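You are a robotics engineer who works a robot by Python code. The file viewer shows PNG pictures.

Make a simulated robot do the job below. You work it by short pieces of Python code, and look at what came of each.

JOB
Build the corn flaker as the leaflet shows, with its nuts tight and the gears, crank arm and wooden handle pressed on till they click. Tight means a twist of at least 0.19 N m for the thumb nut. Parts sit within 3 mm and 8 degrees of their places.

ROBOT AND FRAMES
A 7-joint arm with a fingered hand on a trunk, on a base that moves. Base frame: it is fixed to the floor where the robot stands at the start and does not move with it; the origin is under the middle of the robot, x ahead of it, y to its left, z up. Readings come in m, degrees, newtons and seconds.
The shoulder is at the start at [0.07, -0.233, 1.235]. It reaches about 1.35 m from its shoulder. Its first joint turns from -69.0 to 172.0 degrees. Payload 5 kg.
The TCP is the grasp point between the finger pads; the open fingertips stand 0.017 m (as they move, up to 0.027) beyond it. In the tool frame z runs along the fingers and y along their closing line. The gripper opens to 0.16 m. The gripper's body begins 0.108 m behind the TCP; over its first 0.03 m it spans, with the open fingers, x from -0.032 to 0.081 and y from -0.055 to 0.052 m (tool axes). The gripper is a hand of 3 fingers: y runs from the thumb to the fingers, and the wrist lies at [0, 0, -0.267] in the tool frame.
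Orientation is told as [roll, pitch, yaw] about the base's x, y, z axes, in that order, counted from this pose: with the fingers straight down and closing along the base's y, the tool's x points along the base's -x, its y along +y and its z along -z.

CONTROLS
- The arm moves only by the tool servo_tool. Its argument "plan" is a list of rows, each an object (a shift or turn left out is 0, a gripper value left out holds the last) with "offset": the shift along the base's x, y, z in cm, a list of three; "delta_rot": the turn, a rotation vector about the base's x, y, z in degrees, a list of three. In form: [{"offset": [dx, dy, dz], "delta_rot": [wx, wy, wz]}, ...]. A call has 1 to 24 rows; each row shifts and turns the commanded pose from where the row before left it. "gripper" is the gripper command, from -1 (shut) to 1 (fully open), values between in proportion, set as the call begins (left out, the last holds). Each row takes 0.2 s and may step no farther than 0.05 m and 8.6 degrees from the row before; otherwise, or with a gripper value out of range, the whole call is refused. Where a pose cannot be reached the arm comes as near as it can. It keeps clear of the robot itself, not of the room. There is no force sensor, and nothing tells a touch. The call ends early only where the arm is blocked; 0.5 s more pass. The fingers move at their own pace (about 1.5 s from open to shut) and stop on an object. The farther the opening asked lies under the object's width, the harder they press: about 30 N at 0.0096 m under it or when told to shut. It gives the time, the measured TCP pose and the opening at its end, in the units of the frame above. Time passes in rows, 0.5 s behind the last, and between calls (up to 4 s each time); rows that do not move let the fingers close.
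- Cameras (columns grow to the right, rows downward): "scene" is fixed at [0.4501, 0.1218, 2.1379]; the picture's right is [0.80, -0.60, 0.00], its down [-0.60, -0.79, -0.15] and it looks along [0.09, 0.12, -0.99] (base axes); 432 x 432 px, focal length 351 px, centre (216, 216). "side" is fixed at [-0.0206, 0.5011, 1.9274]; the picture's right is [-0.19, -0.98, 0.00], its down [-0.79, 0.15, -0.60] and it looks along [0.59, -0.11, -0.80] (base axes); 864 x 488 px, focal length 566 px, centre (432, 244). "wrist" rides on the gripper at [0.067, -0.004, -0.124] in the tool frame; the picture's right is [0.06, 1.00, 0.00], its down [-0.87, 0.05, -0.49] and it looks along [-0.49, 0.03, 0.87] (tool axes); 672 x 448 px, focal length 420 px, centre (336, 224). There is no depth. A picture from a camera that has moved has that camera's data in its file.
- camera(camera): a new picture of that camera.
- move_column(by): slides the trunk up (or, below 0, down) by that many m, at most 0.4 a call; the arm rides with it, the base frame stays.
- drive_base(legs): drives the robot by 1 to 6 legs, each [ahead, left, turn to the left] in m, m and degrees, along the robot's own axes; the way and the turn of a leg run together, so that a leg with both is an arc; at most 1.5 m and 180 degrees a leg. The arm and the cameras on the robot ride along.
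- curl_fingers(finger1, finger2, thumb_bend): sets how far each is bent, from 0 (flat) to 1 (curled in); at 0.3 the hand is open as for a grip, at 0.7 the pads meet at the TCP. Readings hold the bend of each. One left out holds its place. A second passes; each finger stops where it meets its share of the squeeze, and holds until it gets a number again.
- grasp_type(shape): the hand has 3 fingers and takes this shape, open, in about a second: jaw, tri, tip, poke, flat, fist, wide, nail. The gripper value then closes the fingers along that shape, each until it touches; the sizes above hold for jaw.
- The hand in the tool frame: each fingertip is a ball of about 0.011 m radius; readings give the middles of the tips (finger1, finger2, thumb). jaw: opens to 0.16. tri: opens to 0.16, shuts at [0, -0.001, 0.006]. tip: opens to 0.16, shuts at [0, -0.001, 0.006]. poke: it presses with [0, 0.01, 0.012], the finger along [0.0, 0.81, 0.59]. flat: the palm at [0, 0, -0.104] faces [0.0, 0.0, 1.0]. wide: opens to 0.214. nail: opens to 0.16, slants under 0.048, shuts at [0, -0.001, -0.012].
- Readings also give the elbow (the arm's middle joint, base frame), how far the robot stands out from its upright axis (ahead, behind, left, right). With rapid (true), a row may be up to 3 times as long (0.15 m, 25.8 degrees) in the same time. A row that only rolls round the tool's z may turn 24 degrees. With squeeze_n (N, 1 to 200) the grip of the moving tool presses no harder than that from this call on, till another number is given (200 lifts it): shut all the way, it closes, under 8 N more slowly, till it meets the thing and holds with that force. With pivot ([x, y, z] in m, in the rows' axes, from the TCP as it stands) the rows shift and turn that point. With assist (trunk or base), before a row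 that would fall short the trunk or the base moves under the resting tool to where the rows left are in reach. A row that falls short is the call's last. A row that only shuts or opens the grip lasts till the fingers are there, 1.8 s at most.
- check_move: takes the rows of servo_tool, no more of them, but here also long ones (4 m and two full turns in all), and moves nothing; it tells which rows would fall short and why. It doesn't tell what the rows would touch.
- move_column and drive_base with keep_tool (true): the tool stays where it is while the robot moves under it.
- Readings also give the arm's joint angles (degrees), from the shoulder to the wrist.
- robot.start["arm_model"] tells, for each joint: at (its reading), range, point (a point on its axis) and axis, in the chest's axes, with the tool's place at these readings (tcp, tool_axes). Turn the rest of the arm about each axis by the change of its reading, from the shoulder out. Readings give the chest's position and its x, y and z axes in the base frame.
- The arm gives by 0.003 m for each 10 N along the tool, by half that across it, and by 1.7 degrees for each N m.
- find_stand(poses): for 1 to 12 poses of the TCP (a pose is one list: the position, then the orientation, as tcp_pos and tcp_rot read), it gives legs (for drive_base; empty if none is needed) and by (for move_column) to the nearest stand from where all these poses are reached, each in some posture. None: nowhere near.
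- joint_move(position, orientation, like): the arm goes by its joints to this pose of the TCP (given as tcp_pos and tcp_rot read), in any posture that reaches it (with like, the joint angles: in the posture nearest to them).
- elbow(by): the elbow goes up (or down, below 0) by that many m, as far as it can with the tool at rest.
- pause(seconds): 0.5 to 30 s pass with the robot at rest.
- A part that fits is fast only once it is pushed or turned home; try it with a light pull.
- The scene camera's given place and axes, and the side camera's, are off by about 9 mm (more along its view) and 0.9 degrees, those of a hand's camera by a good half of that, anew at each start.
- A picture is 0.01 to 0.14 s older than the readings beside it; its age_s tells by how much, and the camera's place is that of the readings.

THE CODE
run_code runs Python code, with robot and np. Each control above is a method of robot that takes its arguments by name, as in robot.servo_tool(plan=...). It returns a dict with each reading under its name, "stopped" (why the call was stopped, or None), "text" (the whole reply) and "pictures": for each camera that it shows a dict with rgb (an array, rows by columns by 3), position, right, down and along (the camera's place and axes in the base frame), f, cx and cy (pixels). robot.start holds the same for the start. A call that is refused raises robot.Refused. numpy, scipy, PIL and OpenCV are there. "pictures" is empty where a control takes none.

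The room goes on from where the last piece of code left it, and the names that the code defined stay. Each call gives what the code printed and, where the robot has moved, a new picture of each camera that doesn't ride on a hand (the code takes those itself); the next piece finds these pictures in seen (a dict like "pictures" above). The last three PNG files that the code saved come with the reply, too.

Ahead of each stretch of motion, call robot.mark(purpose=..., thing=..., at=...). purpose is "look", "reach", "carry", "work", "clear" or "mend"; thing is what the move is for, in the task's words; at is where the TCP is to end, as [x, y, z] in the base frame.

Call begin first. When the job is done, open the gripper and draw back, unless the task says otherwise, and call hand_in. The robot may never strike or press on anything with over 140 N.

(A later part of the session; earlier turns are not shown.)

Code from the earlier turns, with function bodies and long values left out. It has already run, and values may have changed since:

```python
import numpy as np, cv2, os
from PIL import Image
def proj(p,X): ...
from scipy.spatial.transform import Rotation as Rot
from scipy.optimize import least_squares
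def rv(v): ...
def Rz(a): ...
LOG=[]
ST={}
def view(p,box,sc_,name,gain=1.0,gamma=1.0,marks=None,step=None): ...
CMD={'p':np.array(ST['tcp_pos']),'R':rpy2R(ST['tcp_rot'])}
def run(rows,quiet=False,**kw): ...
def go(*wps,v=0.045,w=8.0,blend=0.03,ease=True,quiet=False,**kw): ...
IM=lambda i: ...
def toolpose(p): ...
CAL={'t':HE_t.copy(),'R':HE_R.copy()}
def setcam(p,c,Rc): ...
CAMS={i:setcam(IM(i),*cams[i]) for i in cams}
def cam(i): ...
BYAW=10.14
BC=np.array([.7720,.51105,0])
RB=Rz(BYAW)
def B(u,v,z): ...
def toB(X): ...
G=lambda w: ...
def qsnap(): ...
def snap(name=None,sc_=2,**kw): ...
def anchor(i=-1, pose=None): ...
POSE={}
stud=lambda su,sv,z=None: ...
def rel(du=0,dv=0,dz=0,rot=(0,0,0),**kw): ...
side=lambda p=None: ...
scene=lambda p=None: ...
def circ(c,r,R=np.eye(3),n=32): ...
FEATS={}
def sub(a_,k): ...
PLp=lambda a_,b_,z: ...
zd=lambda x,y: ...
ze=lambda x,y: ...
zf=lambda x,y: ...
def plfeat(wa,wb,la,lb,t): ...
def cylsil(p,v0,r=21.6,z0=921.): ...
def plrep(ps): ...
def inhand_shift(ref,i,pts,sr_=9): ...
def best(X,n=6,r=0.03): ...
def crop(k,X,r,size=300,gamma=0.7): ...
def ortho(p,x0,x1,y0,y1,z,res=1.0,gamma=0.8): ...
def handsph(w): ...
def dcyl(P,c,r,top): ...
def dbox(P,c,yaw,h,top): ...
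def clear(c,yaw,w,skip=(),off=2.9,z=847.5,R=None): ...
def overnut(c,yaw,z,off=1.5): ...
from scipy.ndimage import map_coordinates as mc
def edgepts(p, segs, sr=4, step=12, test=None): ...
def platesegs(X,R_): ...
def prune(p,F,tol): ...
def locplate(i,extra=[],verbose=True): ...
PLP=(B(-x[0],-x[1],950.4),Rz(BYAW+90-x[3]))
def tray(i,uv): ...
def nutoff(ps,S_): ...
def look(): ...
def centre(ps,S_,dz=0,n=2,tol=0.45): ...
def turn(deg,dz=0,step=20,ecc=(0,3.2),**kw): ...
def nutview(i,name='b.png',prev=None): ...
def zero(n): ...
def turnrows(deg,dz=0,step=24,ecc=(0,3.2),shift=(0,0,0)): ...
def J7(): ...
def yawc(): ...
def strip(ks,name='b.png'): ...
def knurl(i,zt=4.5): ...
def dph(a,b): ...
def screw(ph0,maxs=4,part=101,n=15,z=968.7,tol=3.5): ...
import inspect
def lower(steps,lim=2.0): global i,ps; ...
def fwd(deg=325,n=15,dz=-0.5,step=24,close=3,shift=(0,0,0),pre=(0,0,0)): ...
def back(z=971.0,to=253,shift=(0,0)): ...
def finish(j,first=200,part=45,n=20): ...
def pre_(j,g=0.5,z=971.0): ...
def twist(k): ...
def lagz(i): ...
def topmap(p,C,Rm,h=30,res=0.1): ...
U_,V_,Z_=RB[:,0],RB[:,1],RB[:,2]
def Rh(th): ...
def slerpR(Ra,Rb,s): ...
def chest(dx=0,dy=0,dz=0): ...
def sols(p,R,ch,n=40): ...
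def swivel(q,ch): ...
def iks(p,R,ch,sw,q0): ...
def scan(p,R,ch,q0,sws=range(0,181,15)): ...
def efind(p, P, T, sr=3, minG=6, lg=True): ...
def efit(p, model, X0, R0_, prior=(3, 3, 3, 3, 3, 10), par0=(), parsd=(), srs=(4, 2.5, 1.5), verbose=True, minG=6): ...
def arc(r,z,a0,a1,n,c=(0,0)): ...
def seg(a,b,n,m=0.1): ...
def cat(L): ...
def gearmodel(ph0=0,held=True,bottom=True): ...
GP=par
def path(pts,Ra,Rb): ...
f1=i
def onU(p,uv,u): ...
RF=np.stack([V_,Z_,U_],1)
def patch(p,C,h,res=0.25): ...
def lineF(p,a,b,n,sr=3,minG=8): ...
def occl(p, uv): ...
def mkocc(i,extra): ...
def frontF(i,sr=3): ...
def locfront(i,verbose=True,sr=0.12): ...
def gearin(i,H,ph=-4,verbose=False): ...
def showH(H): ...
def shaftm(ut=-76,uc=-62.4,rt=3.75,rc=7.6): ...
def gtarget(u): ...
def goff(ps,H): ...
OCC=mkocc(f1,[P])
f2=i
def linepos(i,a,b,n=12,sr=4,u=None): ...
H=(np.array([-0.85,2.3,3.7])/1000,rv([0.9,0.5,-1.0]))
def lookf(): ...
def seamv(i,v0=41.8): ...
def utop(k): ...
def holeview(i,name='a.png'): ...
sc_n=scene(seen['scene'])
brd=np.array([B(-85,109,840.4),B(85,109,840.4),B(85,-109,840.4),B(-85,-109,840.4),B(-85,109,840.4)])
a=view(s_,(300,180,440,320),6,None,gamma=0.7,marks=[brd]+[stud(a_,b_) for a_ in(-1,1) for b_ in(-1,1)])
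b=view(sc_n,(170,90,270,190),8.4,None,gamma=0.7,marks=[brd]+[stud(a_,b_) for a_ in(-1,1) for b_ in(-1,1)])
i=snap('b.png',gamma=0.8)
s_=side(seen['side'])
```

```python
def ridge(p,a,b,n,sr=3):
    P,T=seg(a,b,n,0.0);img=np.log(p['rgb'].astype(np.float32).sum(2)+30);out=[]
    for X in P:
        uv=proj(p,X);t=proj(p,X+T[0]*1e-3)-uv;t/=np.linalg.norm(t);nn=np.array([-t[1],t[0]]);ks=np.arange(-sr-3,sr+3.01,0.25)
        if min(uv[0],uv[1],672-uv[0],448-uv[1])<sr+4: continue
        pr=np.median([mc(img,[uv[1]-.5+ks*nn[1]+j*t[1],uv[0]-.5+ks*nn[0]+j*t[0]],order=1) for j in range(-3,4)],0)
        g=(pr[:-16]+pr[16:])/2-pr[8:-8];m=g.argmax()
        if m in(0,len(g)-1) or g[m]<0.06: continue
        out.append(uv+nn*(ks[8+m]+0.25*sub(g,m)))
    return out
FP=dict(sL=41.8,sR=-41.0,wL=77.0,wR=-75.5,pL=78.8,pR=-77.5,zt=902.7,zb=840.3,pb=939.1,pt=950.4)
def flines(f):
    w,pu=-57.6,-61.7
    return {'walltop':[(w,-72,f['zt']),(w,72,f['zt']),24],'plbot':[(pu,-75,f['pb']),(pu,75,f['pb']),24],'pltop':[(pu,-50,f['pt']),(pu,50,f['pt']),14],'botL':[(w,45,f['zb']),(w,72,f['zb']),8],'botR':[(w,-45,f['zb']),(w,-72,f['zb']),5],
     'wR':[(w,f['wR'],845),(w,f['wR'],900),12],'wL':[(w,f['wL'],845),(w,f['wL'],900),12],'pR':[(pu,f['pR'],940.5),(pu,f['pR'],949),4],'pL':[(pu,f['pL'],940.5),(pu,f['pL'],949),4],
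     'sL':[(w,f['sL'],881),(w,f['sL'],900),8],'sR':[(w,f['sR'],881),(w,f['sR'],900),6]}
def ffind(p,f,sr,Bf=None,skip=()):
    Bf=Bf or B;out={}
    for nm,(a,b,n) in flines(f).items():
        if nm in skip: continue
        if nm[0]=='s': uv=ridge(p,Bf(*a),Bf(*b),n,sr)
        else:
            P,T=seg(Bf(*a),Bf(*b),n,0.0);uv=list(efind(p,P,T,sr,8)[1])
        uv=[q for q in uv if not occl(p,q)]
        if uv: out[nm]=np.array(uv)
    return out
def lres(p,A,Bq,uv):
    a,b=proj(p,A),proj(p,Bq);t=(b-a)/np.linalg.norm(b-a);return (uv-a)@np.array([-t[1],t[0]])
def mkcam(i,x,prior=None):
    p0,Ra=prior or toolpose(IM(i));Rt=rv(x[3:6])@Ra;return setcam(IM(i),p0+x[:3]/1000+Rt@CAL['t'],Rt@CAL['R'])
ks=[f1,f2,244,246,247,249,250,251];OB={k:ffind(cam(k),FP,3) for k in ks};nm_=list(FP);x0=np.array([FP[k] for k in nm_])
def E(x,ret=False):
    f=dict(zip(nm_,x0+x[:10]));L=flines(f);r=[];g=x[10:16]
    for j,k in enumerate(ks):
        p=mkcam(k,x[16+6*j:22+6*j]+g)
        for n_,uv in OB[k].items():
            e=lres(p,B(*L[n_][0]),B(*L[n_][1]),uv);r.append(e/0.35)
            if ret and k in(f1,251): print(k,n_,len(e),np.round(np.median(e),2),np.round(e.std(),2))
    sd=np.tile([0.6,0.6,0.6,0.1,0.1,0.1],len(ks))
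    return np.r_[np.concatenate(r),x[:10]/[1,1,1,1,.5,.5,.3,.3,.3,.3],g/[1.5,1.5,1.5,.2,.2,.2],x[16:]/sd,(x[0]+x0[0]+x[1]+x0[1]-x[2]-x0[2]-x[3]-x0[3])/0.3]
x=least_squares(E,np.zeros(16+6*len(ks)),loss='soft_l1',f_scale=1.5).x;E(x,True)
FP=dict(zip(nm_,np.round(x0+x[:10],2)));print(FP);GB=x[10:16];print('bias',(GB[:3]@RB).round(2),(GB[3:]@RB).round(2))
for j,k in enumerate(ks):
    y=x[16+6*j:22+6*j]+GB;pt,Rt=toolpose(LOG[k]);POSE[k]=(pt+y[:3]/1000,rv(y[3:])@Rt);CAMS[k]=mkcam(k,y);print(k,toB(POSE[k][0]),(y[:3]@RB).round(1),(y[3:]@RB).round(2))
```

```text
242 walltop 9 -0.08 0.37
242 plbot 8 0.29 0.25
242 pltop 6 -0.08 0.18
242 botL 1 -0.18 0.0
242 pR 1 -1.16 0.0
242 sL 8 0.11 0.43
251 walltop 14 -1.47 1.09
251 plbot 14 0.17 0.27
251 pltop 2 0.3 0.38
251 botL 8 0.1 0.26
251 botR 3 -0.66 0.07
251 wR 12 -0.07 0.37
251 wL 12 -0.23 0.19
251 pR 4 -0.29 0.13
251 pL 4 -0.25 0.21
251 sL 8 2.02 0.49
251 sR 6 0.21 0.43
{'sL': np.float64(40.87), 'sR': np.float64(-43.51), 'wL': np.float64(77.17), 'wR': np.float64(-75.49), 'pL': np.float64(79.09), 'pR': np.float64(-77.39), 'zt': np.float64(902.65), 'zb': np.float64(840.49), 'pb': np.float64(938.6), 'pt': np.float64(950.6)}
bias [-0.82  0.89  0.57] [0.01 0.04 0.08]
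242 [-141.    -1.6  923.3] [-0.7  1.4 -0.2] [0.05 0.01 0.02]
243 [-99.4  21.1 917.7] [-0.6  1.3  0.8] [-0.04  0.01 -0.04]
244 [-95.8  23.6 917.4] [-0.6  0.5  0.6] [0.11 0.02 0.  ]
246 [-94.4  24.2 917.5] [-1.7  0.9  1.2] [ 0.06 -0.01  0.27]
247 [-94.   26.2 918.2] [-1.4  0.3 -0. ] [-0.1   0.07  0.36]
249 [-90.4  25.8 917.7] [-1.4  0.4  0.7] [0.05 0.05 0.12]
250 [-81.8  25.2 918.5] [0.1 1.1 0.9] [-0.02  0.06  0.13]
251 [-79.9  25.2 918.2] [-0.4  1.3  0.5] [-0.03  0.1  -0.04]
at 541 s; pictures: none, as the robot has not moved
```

```python
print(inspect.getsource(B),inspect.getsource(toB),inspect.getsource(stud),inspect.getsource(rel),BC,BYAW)
def flines(f):
    w,pu=-57.6,-61.7
    return {'walltop':[(w,-72,f['zt']),(w,72,f['zt']),24],'plbot':[(pu,-75,f['pb']),(pu,75,f['pb']),24],'pltop':[(pu,-50,f['pt']),(pu,50,f['pt']),14],'botL':[(w,45,f['zb']),(w,72,f['zb']),8],'botR':[(w,-45,f['zb']),(w,-72,f['zb']),5],
     'wR':[(w,f['wR'],845),(w,f['wR'],900),12],'wL':[(w,f['wL'],845),(w,f['wL'],900),12],'pR':[(pu,f['pR'],940.5),(pu,f['pR'],949),4],'pL':[(pu,f['pL'],940.5),(pu,f['pL'],949),4]}
def Bmv(y): return lambda u,v,z: B(0,0,0)+Rz(y[2])@(RB@np.array([u+y[0],v+y[1],z])/1000)
i=254;p=mkcam(i,GB)
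pts=[((-57.6,77.2,902.65),(580,76)),((-57.6,-75.5,902.65),(576,711)),((-57.6,-75.5,840.5),(332,702)),((-57.6,77.2,840.5),(200,48)),((-61.7,79.1,950.6),(873,84)),((-61.7,-77.4,950.6),(760,733)),((60.5,79.1,939.1),(742,18))]
y=least_squares(lambda y:np.concatenate([proj(p,Bmv(y)(*a))-np.array(b)/2 for a,b in pts]),np.zeros(3));print(y.x,y.fun.round(1));y=y.x
OCC0=OCC.copy();OCC=mkocc(i,[circ(Bmv(y)(-70,23,920.4),0.028,RF)]);OCC[115:270,400:672]=255
ob=ffind(p,FP,3,Bmv(y));L=flines(FP)
def E2(x):
    q=mkcam(i,GB+x[3:]);Bf=Bmv(x[:3]);return np.r_[np.concatenate([lres(q,Bf(*L[n][0]),Bf(*L[n][1]),uv)/0.35 for n,uv in ob.items()]),(proj(q,Bf(*pts[-1][0]))-np.array(pts[-1][1])/2)/1.0,x[3:]/[.6,.6,.6,.1,.1,.1]]
x=least_squares(E2,np.r_[y,np.zeros(6)],loss='soft_l1',f_scale=1.5).x;print(x.round(2));y=x[:3];Bf=Bmv(y)
brd=np.array([Bf(-85,109,840.4),Bf(85,109,840.4),Bf(85,-109,840.4),Bf(-85,-109,840.4),Bf(-85,109,840.4)]);sts=[Bf(a_*50.1,b_*64.4,969.7) for a_ in(-1,1) for b_ in(-1,1)]
a=view(side(seen['side']),(300,180,440,320),6,None,gamma=0.7,marks=[brd]+sts)
b=view(scene(seen['scene']),(170,90,270,190),8.4,None,gamma=0.7,marks=[brd]+sts)
Image.fromarray(np.hstack([a,b])).save('a.png')
```

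```text
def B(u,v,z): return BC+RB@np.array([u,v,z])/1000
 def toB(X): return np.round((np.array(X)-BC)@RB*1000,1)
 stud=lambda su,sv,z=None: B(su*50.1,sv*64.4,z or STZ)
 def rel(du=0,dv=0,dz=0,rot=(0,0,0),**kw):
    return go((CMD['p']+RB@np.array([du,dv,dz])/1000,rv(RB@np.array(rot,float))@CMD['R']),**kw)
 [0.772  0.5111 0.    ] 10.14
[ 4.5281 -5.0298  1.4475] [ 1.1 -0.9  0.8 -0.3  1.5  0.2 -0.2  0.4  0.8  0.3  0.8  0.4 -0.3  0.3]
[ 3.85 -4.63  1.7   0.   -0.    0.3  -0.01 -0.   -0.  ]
at 541 s; pictures: a.png
```

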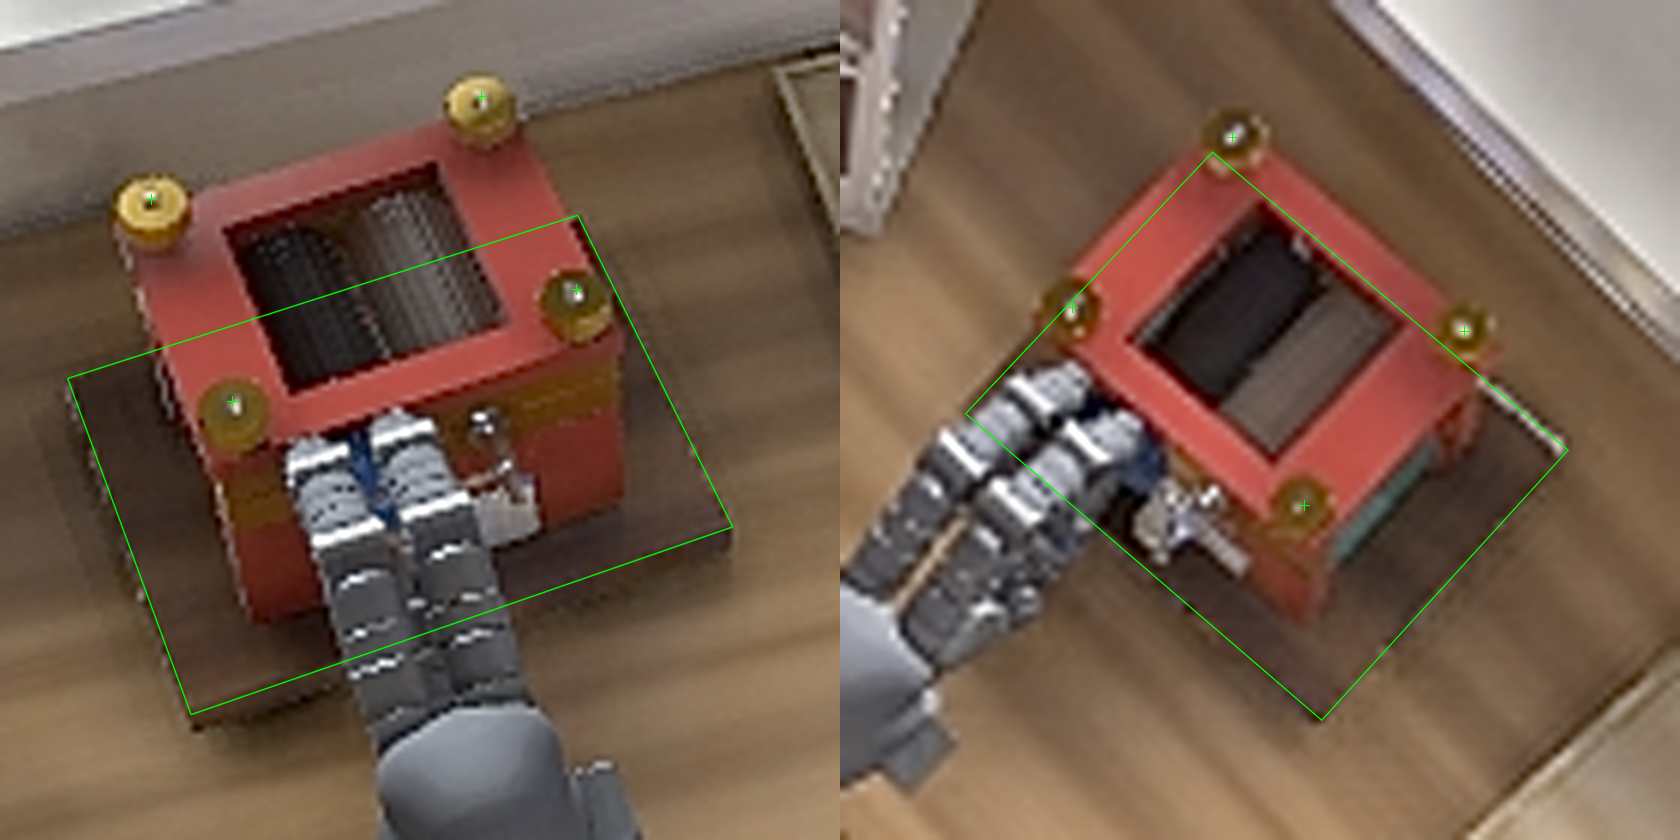

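```python
def moveB(y):
    global BC,BYAW,RB,U_,V_,RF,PLP
    a=(PLP[0]-BC)@RB;b=RB.T@PLP[1]
    BC=BC+Rz(y[2])@(RB@np.array([y[0],y[1],0])/1000);BYAW+=y[2];RB=Rz(BYAW);U_,V_=RB[:,0],RB[:,1];RF=np.stack([V_,Z_,U_],1);PLP=(BC+RB@a,RB@b)
BC_0,BYAW_0=BC.copy(),BYAW;moveB(y);print(BC,BYAW)
GP=np.array(GP)*1.015
OCC=OCC0.copy()
def locfront(i,verbose=False,extra=None):
    x=np.zeros(6);L=flines(FP)
    for sr in(6,2.5):
        ob=ffind(mkcam(i,GB+x),FP,sr)
        e=lambda x:np.concatenate([lres(mkcam(i,GB+x),B(*L[n][0]),B(*L[n][1]),uv)*(0.5 if n=='walltop' else 1) for n,uv in ob.items()])
        x=least_squares(lambda x:np.r_[e(x)/0.4,x/[.7,.7,.7,.12,.12,.12]],x,loss='soft_l1',f_scale=1.5).x
    pt,Rt=toolpose(LOG[i]);y=GB+x;POSE[i]=(pt+y[:3]/1000,rv(y[3:])@Rt);CAMS[i]=mkcam(i,y);FEATS[i]=[([B(*L[n][0]),B(*L[n][1])],list(uv)) for n,uv in ob.items()]
    if verbose: print('locfront',i,toB(POSE[i][0]),'corr',(x[:3]@RB).round(1),(x[3:]@RB).round(2),{n:len(v) for n,v in ob.items()},'med',np.median(np.abs(e(x))).round(2))
    return POSE[i]
def gearon(i,v0,ph,u0=-76,held=False,verbose=False):
    Xg,Rg,P,_=efit(cam(i),lambda:gearmodel(ph,held=held,bottom=False)(*GP),B(u0,v0,920.4),Rh(90),prior=(1,1,2,.5,.5,6),srs=(4,2,1.5),verbose=verbose)
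    return toB(Xg),round(ph+Rot.from_matrix(Rh(90).T@Rg).as_rotvec(degrees=True)[2],1),P
ps=locfront(254,True);g=gearon(254,23,5,verbose=True);print(g[:2]);view(cam(254),(240,110,440,360),4,'a.png',marks=list(g[2])+[B(-96,-23,920.4),B(-81,-23,920.4)])
```

```text
[0.7767 0.5073 0.    ] 11.8371615351392
locfront 254 [-85.9  31.1 919.2] corr [-0.   0.   0.3] [-0.01 -0.03 -0.  ] {'walltop': 14, 'plbot': 14, 'pltop': 4, 'botL': 8, 'botR': 3, 'wR': 12, 'wL': 12, 'pR': 4, 'pL': 4} med 0.13
efit corr [-1.61 -0.29  1.11 -0.11  0.15 -2.82] par [] n 123 in 97 med 0.15
(array([-74.9,  21.4, 920.1]), np.float64(2.2))
at 541 s; pictures: a.png
```

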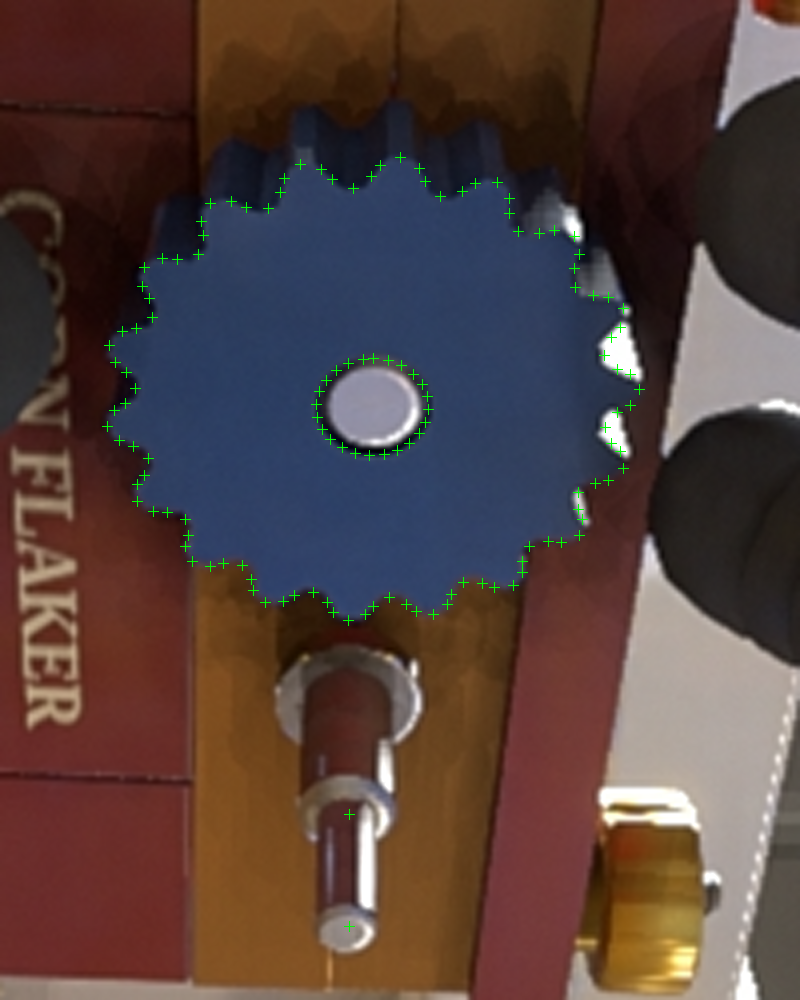

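```python
anchor(pose=ps);robot.mark(purpose='work',thing='blue gear',at=B(-86,22,918).tolist())
go((B(-84,23,918.2),Rh(90)),(B(-80.8,21.8,918.2),Rh(90)),v=0.006,blend=0.002,ease=False,quiet=True,gripper=G(0.046))
run(zero(2),gripper=-1,squeeze_n=10,quiet=True)
k1=qsnap()['i'];ps=locfront(k1,True);g=gearon(k1,22,2,held=True);print(g[:2],ST['fingertips'],ST['grip_width'],'lag',((ps[0]-CMD['p'])@RB*1000).round(1))
view(cam(k1),(240,100,440,360),4,'a.png',gamma=0.7)
```

```text
locfront 255 [-80.5  22.2 918.8] corr [-1.4  0.5 -0.1] [ 0.07 -0.08 -0.13] {'walltop': 15, 'plbot': 14, 'pltop': 4, 'botL': 8, 'botR': 2, 'wR': 12, 'wL': 4, 'pR': 4, 'pL': 4} med 0.1
(array([-69.3,  19.6, 920.7]), np.float64(2.6)) [[0.0151, 0.0282, 0.0078], [-0.0152, 0.0249, 0.0061], [0.0, -0.0282, 0.0047]] 0.0323 lag [0.3 0.4 0.6]
at 543 s; pictures: scene, side, a.png
```

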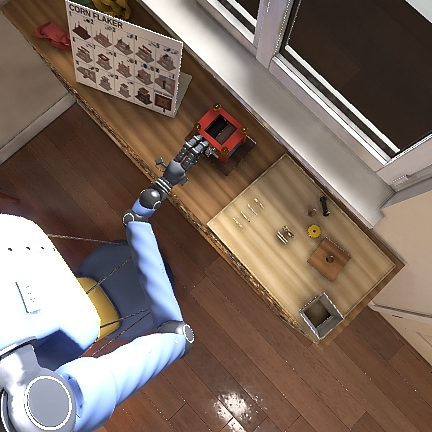

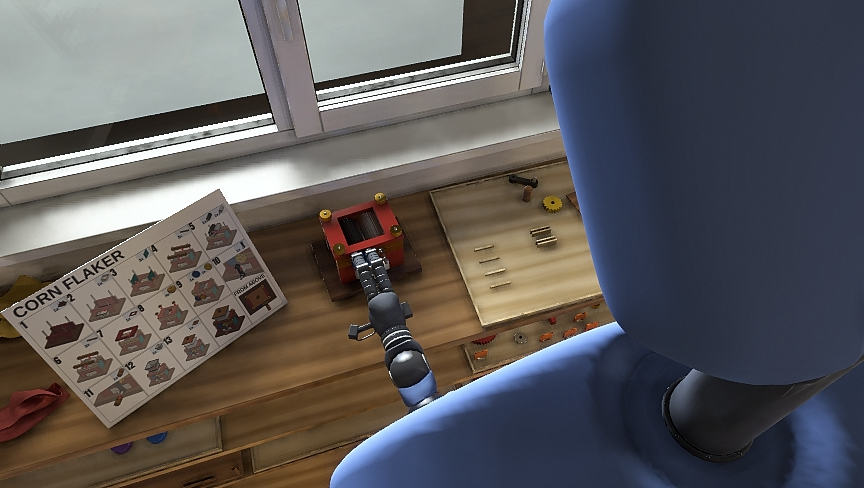

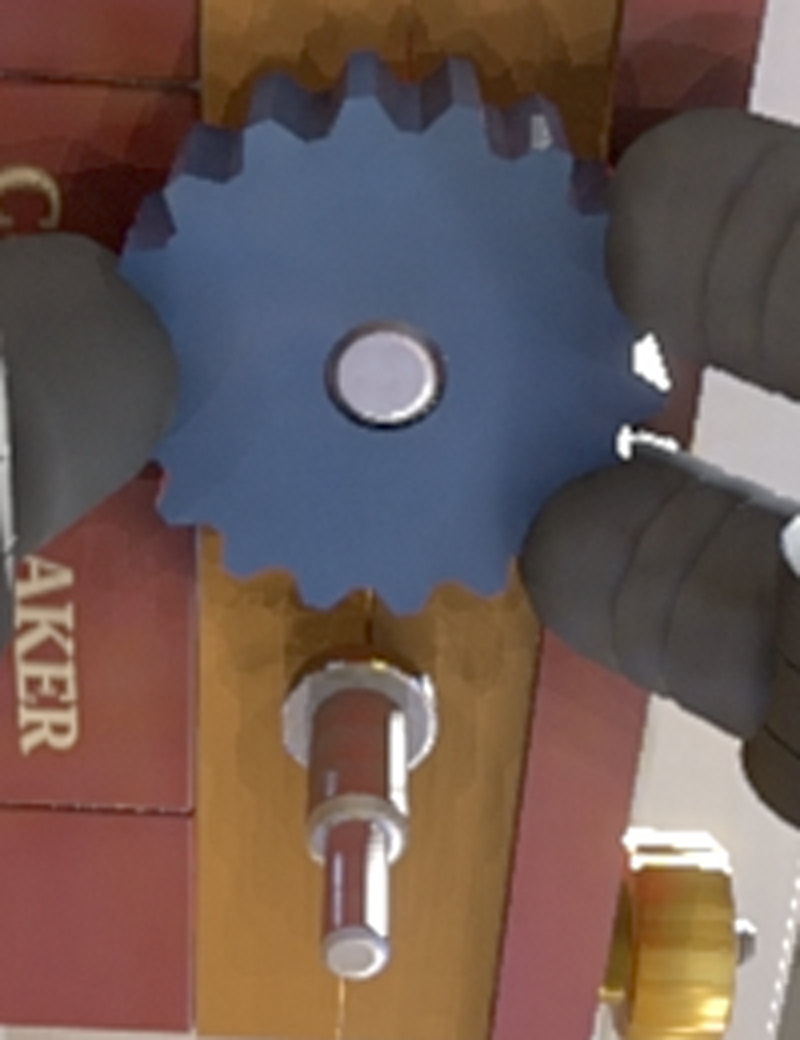

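```python
rel(-5,0,0,quiet=True,v=0.003,ease=False)
k2=qsnap()['i'];ps=locfront(k2,True);print(ST['fingertips'],'lag',((ps[0]-CMD['p'])@RB*1000).round(1))
Image.fromarray(np.hstack([view(cam(k),(260,100,420,300),5,None,gamma=0.7) for k in(k1,k2)])).save('a.png')
```

```text
locfront 256 [-83.6  22.3 918.4] corr [-1.2  0.   0.9] [-0.   -0.03 -0.01] {'walltop': 14, 'plbot': 14, 'pltop': 4, 'botL': 8, 'botR': 2, 'wR': 12, 'wL': 5, 'pR': 4, 'pL': 4} med 0.1
[[0.0151, 0.0282, 0.0078], [-0.0152, 0.0249, 0.0061], [0.0003, -0.0279, 0.0047]] lag [2.2 0.5 0.2]
at 544 s; pictures: scene, side, a.png
```

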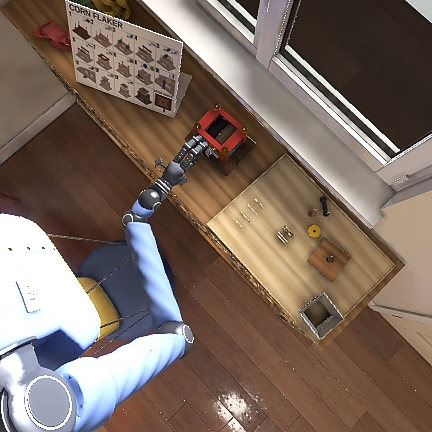

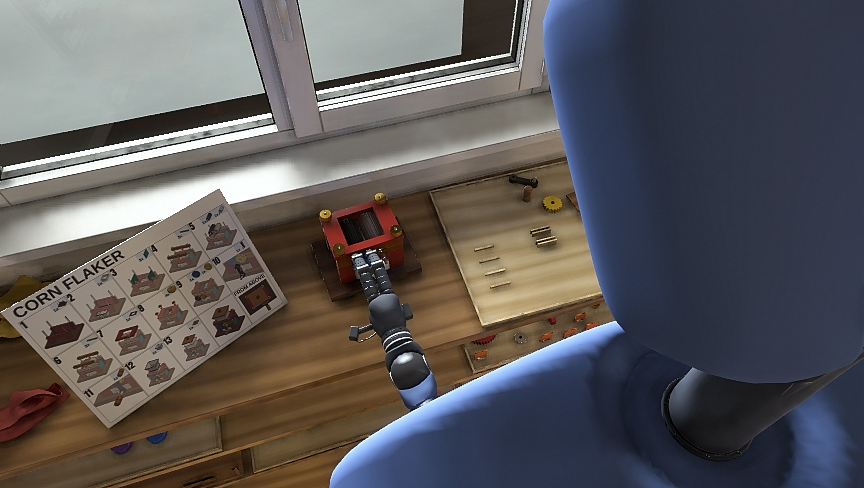

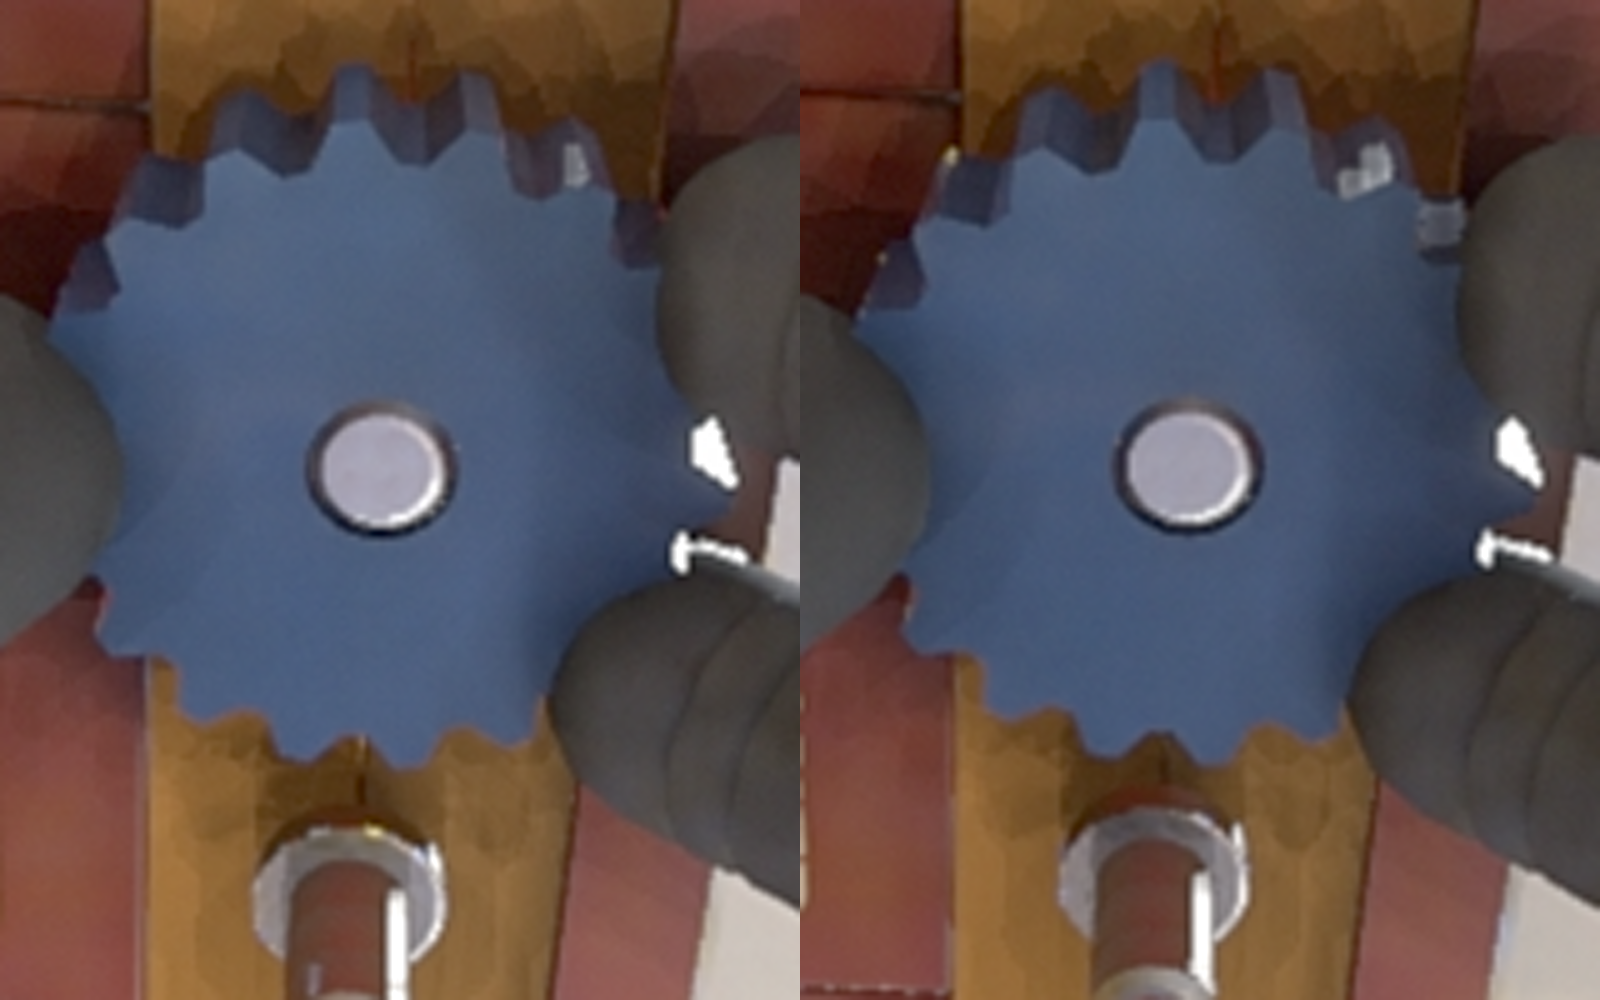

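```python
rel(-1.8,0,0,quiet=True,v=0.003,ease=False)
k3=qsnap()['i'];ps=locfront(k3,True);print(ST['fingertips'],'lag',((ps[0]-CMD['p'])@RB*1000).round(1))
Image.fromarray(np.hstack([view(cam(k),(260,100,420,300),5,None,gamma=0.7) for k in(k2,k3)])).save('a.png')
```

```text
locfront 257 [-88.4  22.5 918.6] corr [-1.1 -0.5  0.4] [ 0.05 -0.03 -0.04] {'walltop': 14, 'plbot': 14, 'pltop': 4, 'botL': 8, 'botR': 2, 'wR': 12, 'wL': 3, 'pR': 4, 'pL': 4} med 0.13
[[0.0151, 0.0282, 0.0078], [-0.015, 0.0238, 0.0057], [-0.0002, -0.0274, 0.0045]] lag [-0.8  0.7  0.4]
at 545 s; pictures: scene, side, a.png
```

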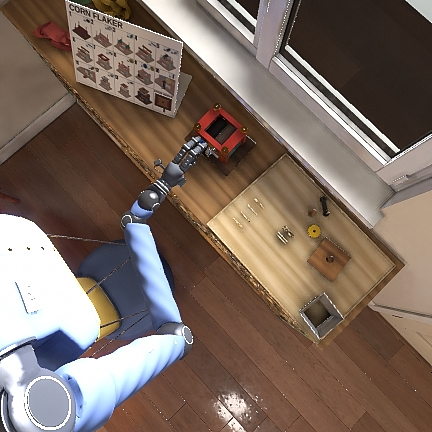

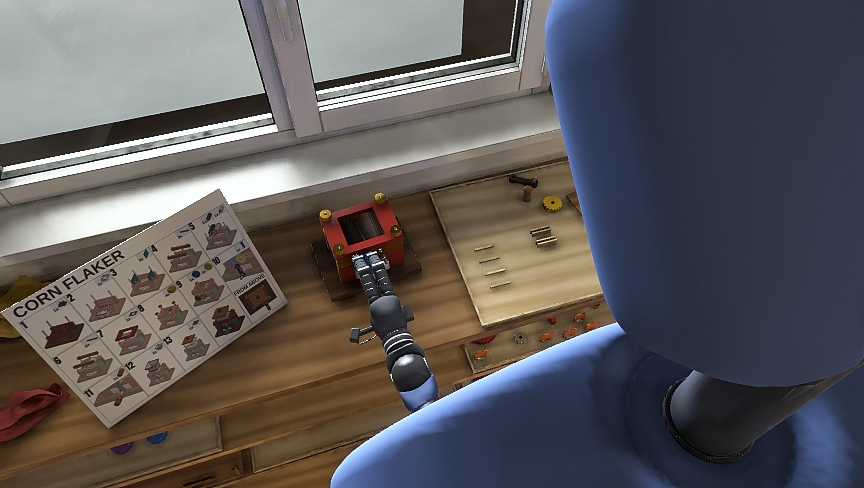

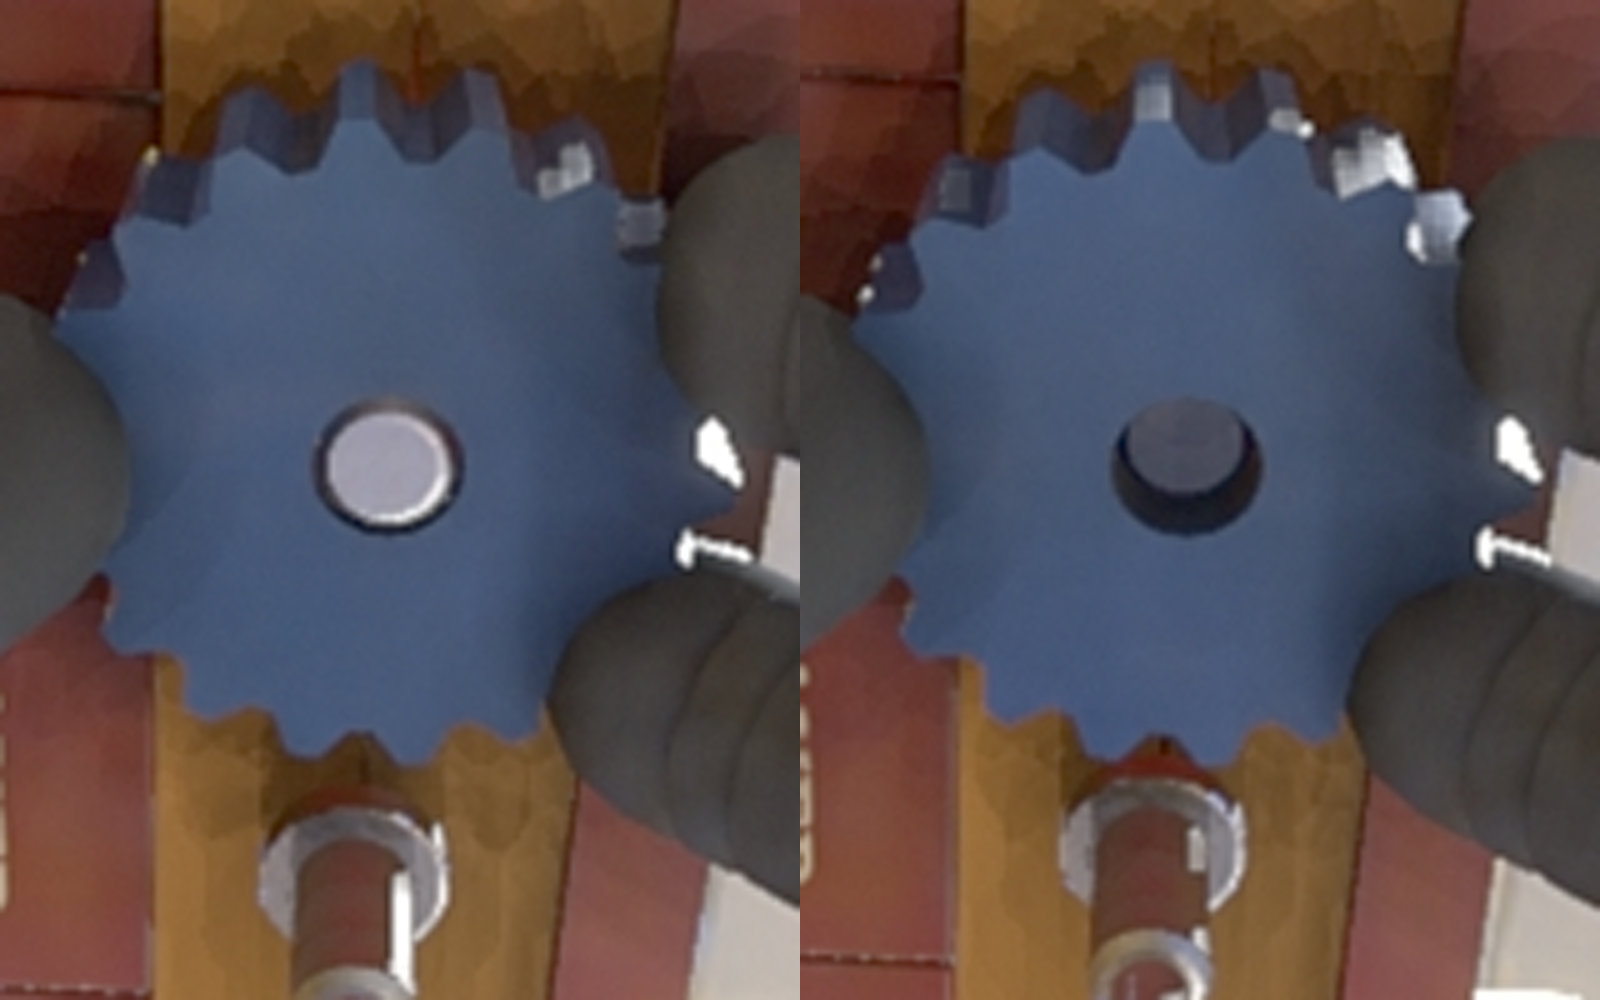

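```python
robot.mark(purpose='mend',thing='blue gear',at=B(-98.5,22,918).tolist())
def lookf(pr=True):
    i=qsnap()['i'];ps=locfront(i)
    if pr: print(i,'tcp',toB(ps[0]),'lag',((ps[0]-CMD['p'])@RB*1000).round(1),'tips y',np.round(np.array(ST['fingertips'])[:,1]*1000,1))
    return i,ps
def pair(*ks,box=(270,120,410,270),sc=5,name='a.png'): Image.fromarray(np.hstack([view(cam(k),box,sc,None,gamma=0.65) for k in ks])).save(name)
rel(-10.5,0,0,quiet=True,v=0.005,ease=False,gripper=-1,squeeze_n=16);i,ps=lookf();pair(k3,i)
```

```text
258 tcp [-97.9  22.5 917. ] lag [ 0.2  0.7 -1.2] tips y [ 28.2  23.8 -27.3]
at 546 s; pictures: scene, side, a.png
```

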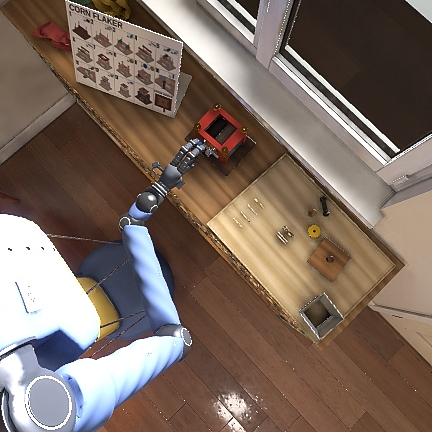

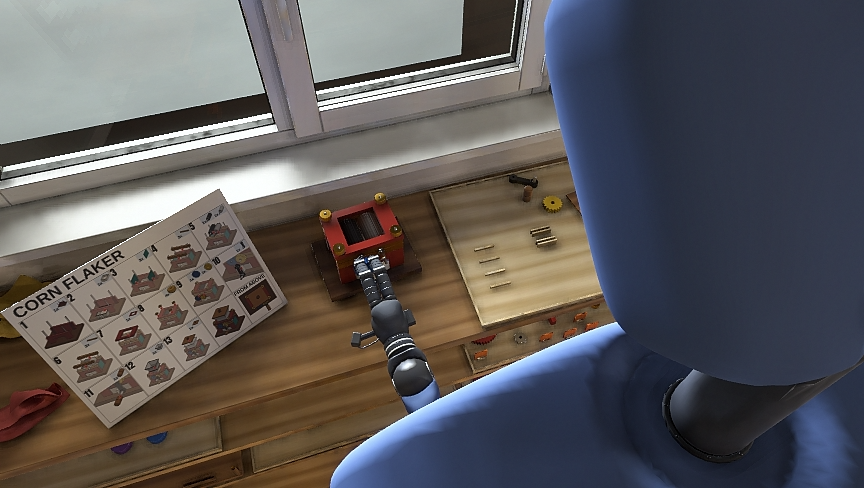

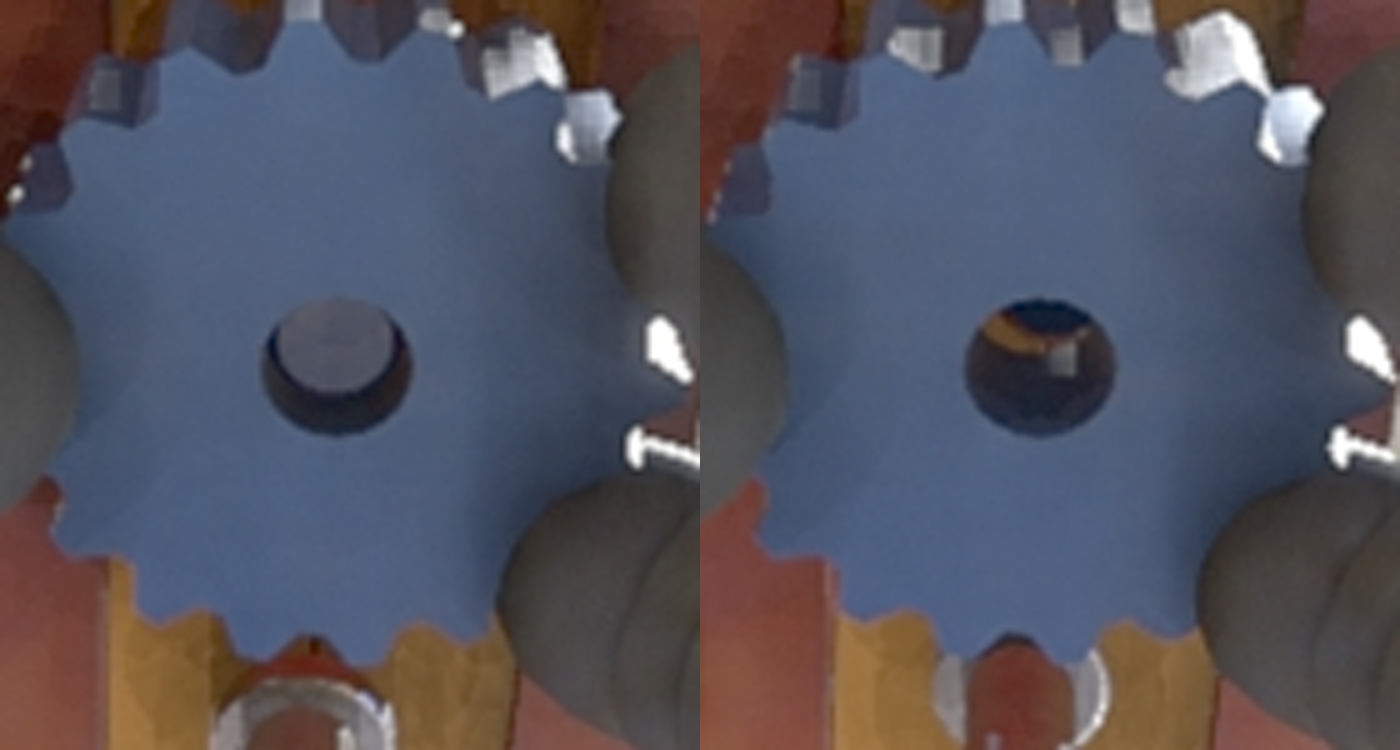

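```python
robot.mark(purpose='work',thing='blue gear',at=B(-80,22,918).tolist())
run([{'offset':(RB@[0,0,0.11]).tolist()},{'offset':(RB@[0.2,0,0]).tolist()},{'offset':(RB@[0.25,0,0]).tolist()}],quiet=True);k4=i;i,ps=lookf();pair(k4,i)
```

```text
259 tcp [-92.3  22.1 918.1] lag [ 1.3  0.3 -1.2] tips y [ 28.2  23.8 -27.3]
at 547 s; pictures: scene, side, a.png
```

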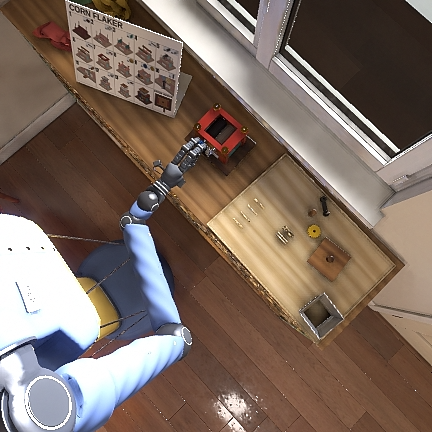

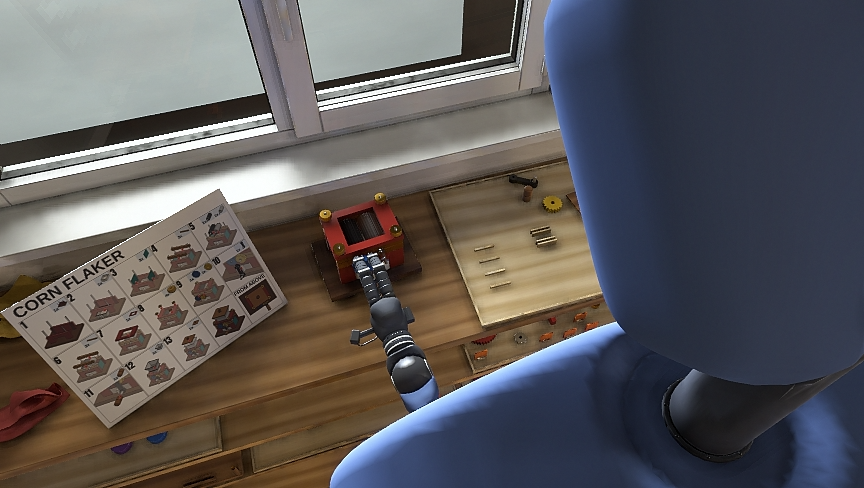

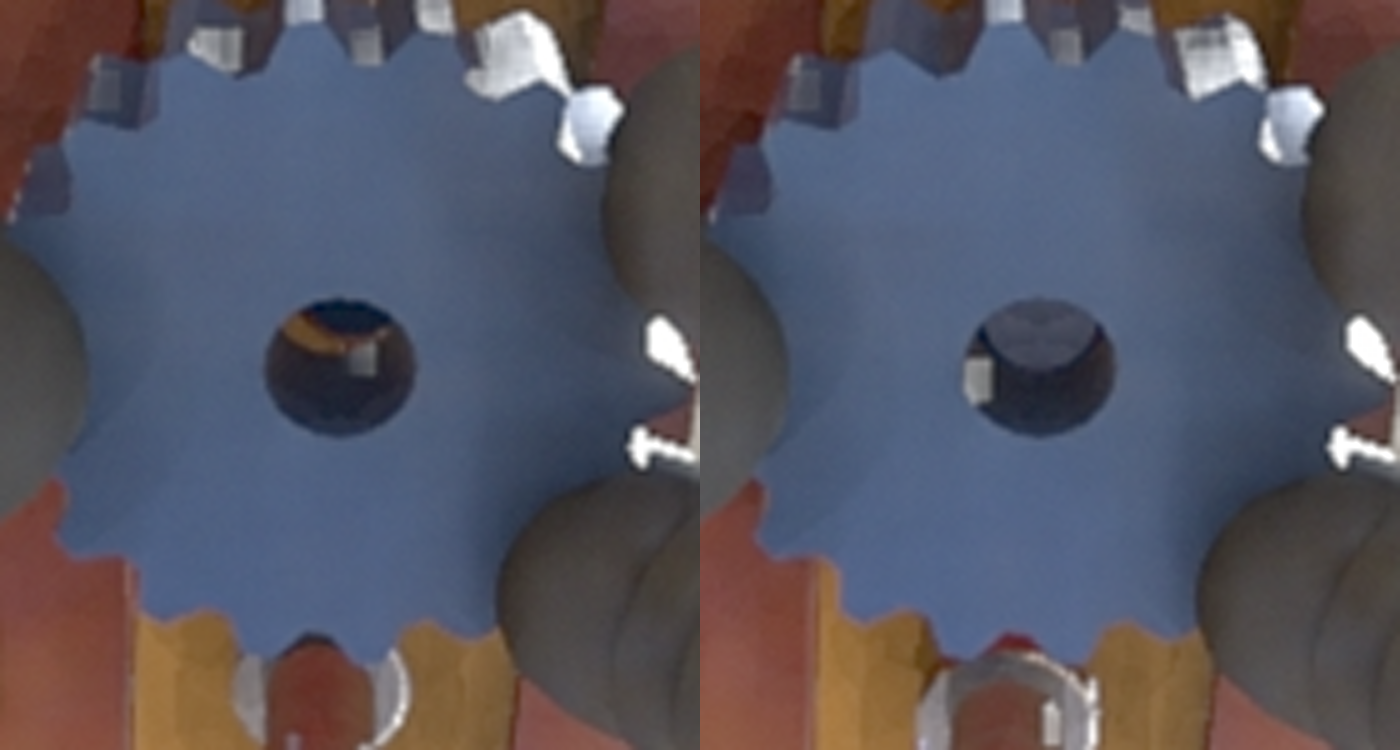

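```python
rel(14,0,0,quiet=True,v=0.005,ease=False);k5,ps=lookf()
rel(4,0,0,quiet=True,v=0.002,ease=False);k6,ps=lookf();pair(k5,k6)
```

```text
260 tcp [-81.4  22.8 918.5] lag [-1.8  1.  -0.8] tips y [ 28.2  23.8 -27.3]
261 tcp [-79.5  20.3 917.6] lag [-3.9 -1.5 -1.7] tips y [ 27.3  20.8 -25.6]
at 549 s; pictures: scene, side, a.png
```

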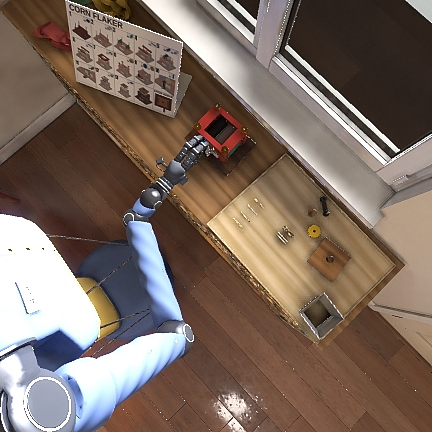

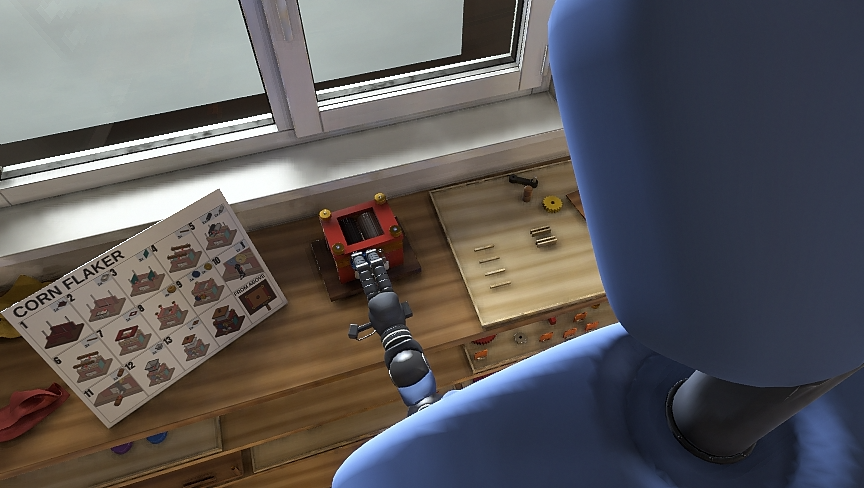

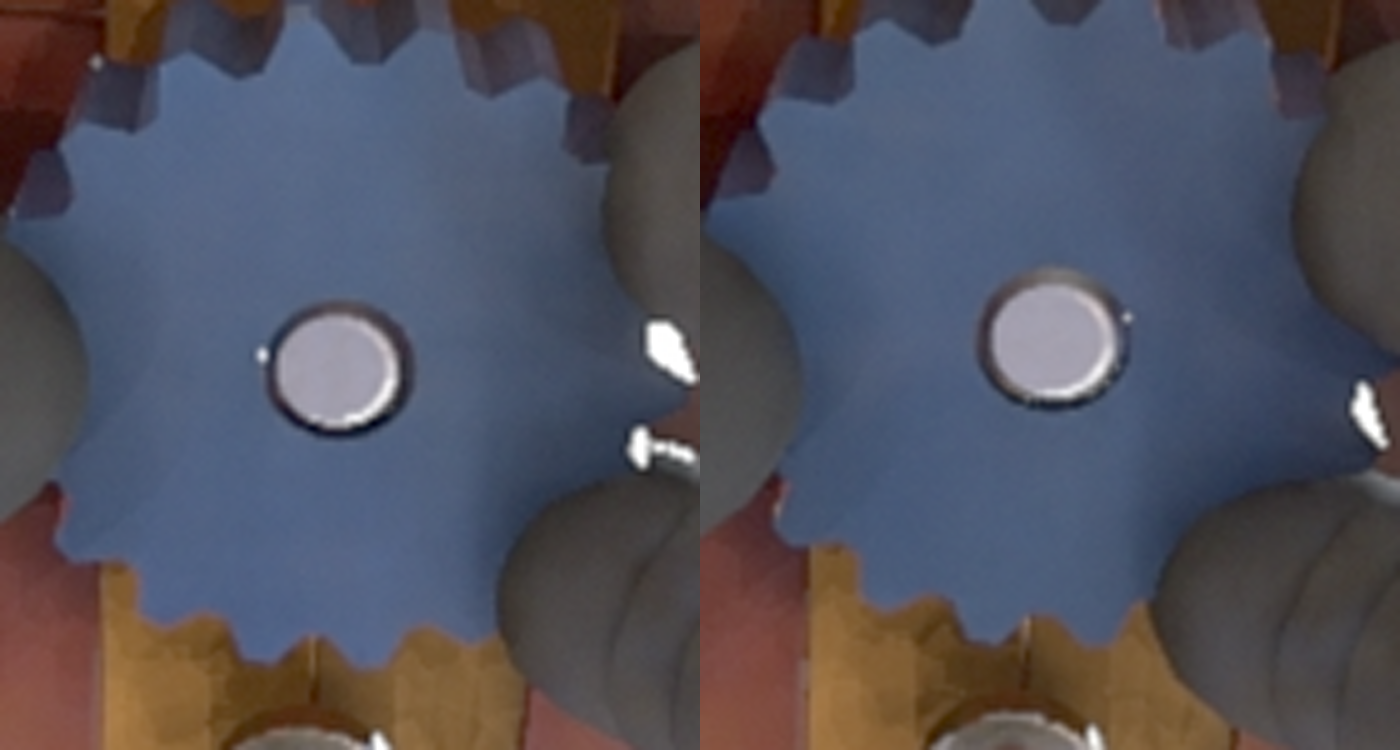

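```python
rel(-6.8,-0.6,-0.6,quiet=True,v=0.003,ease=False,gripper=-1,squeeze_n=9);k7,ps=lookf();pair(k6,k7,box=(260,100,420,330),sc=4.5)
```

```text
262 tcp [-79.8  20.9 918.7] lag [ 2.6 -0.3  0. ] tips y [ 28.7  14.8 -23. ]
at 552 s; pictures: scene, side, a.png
```

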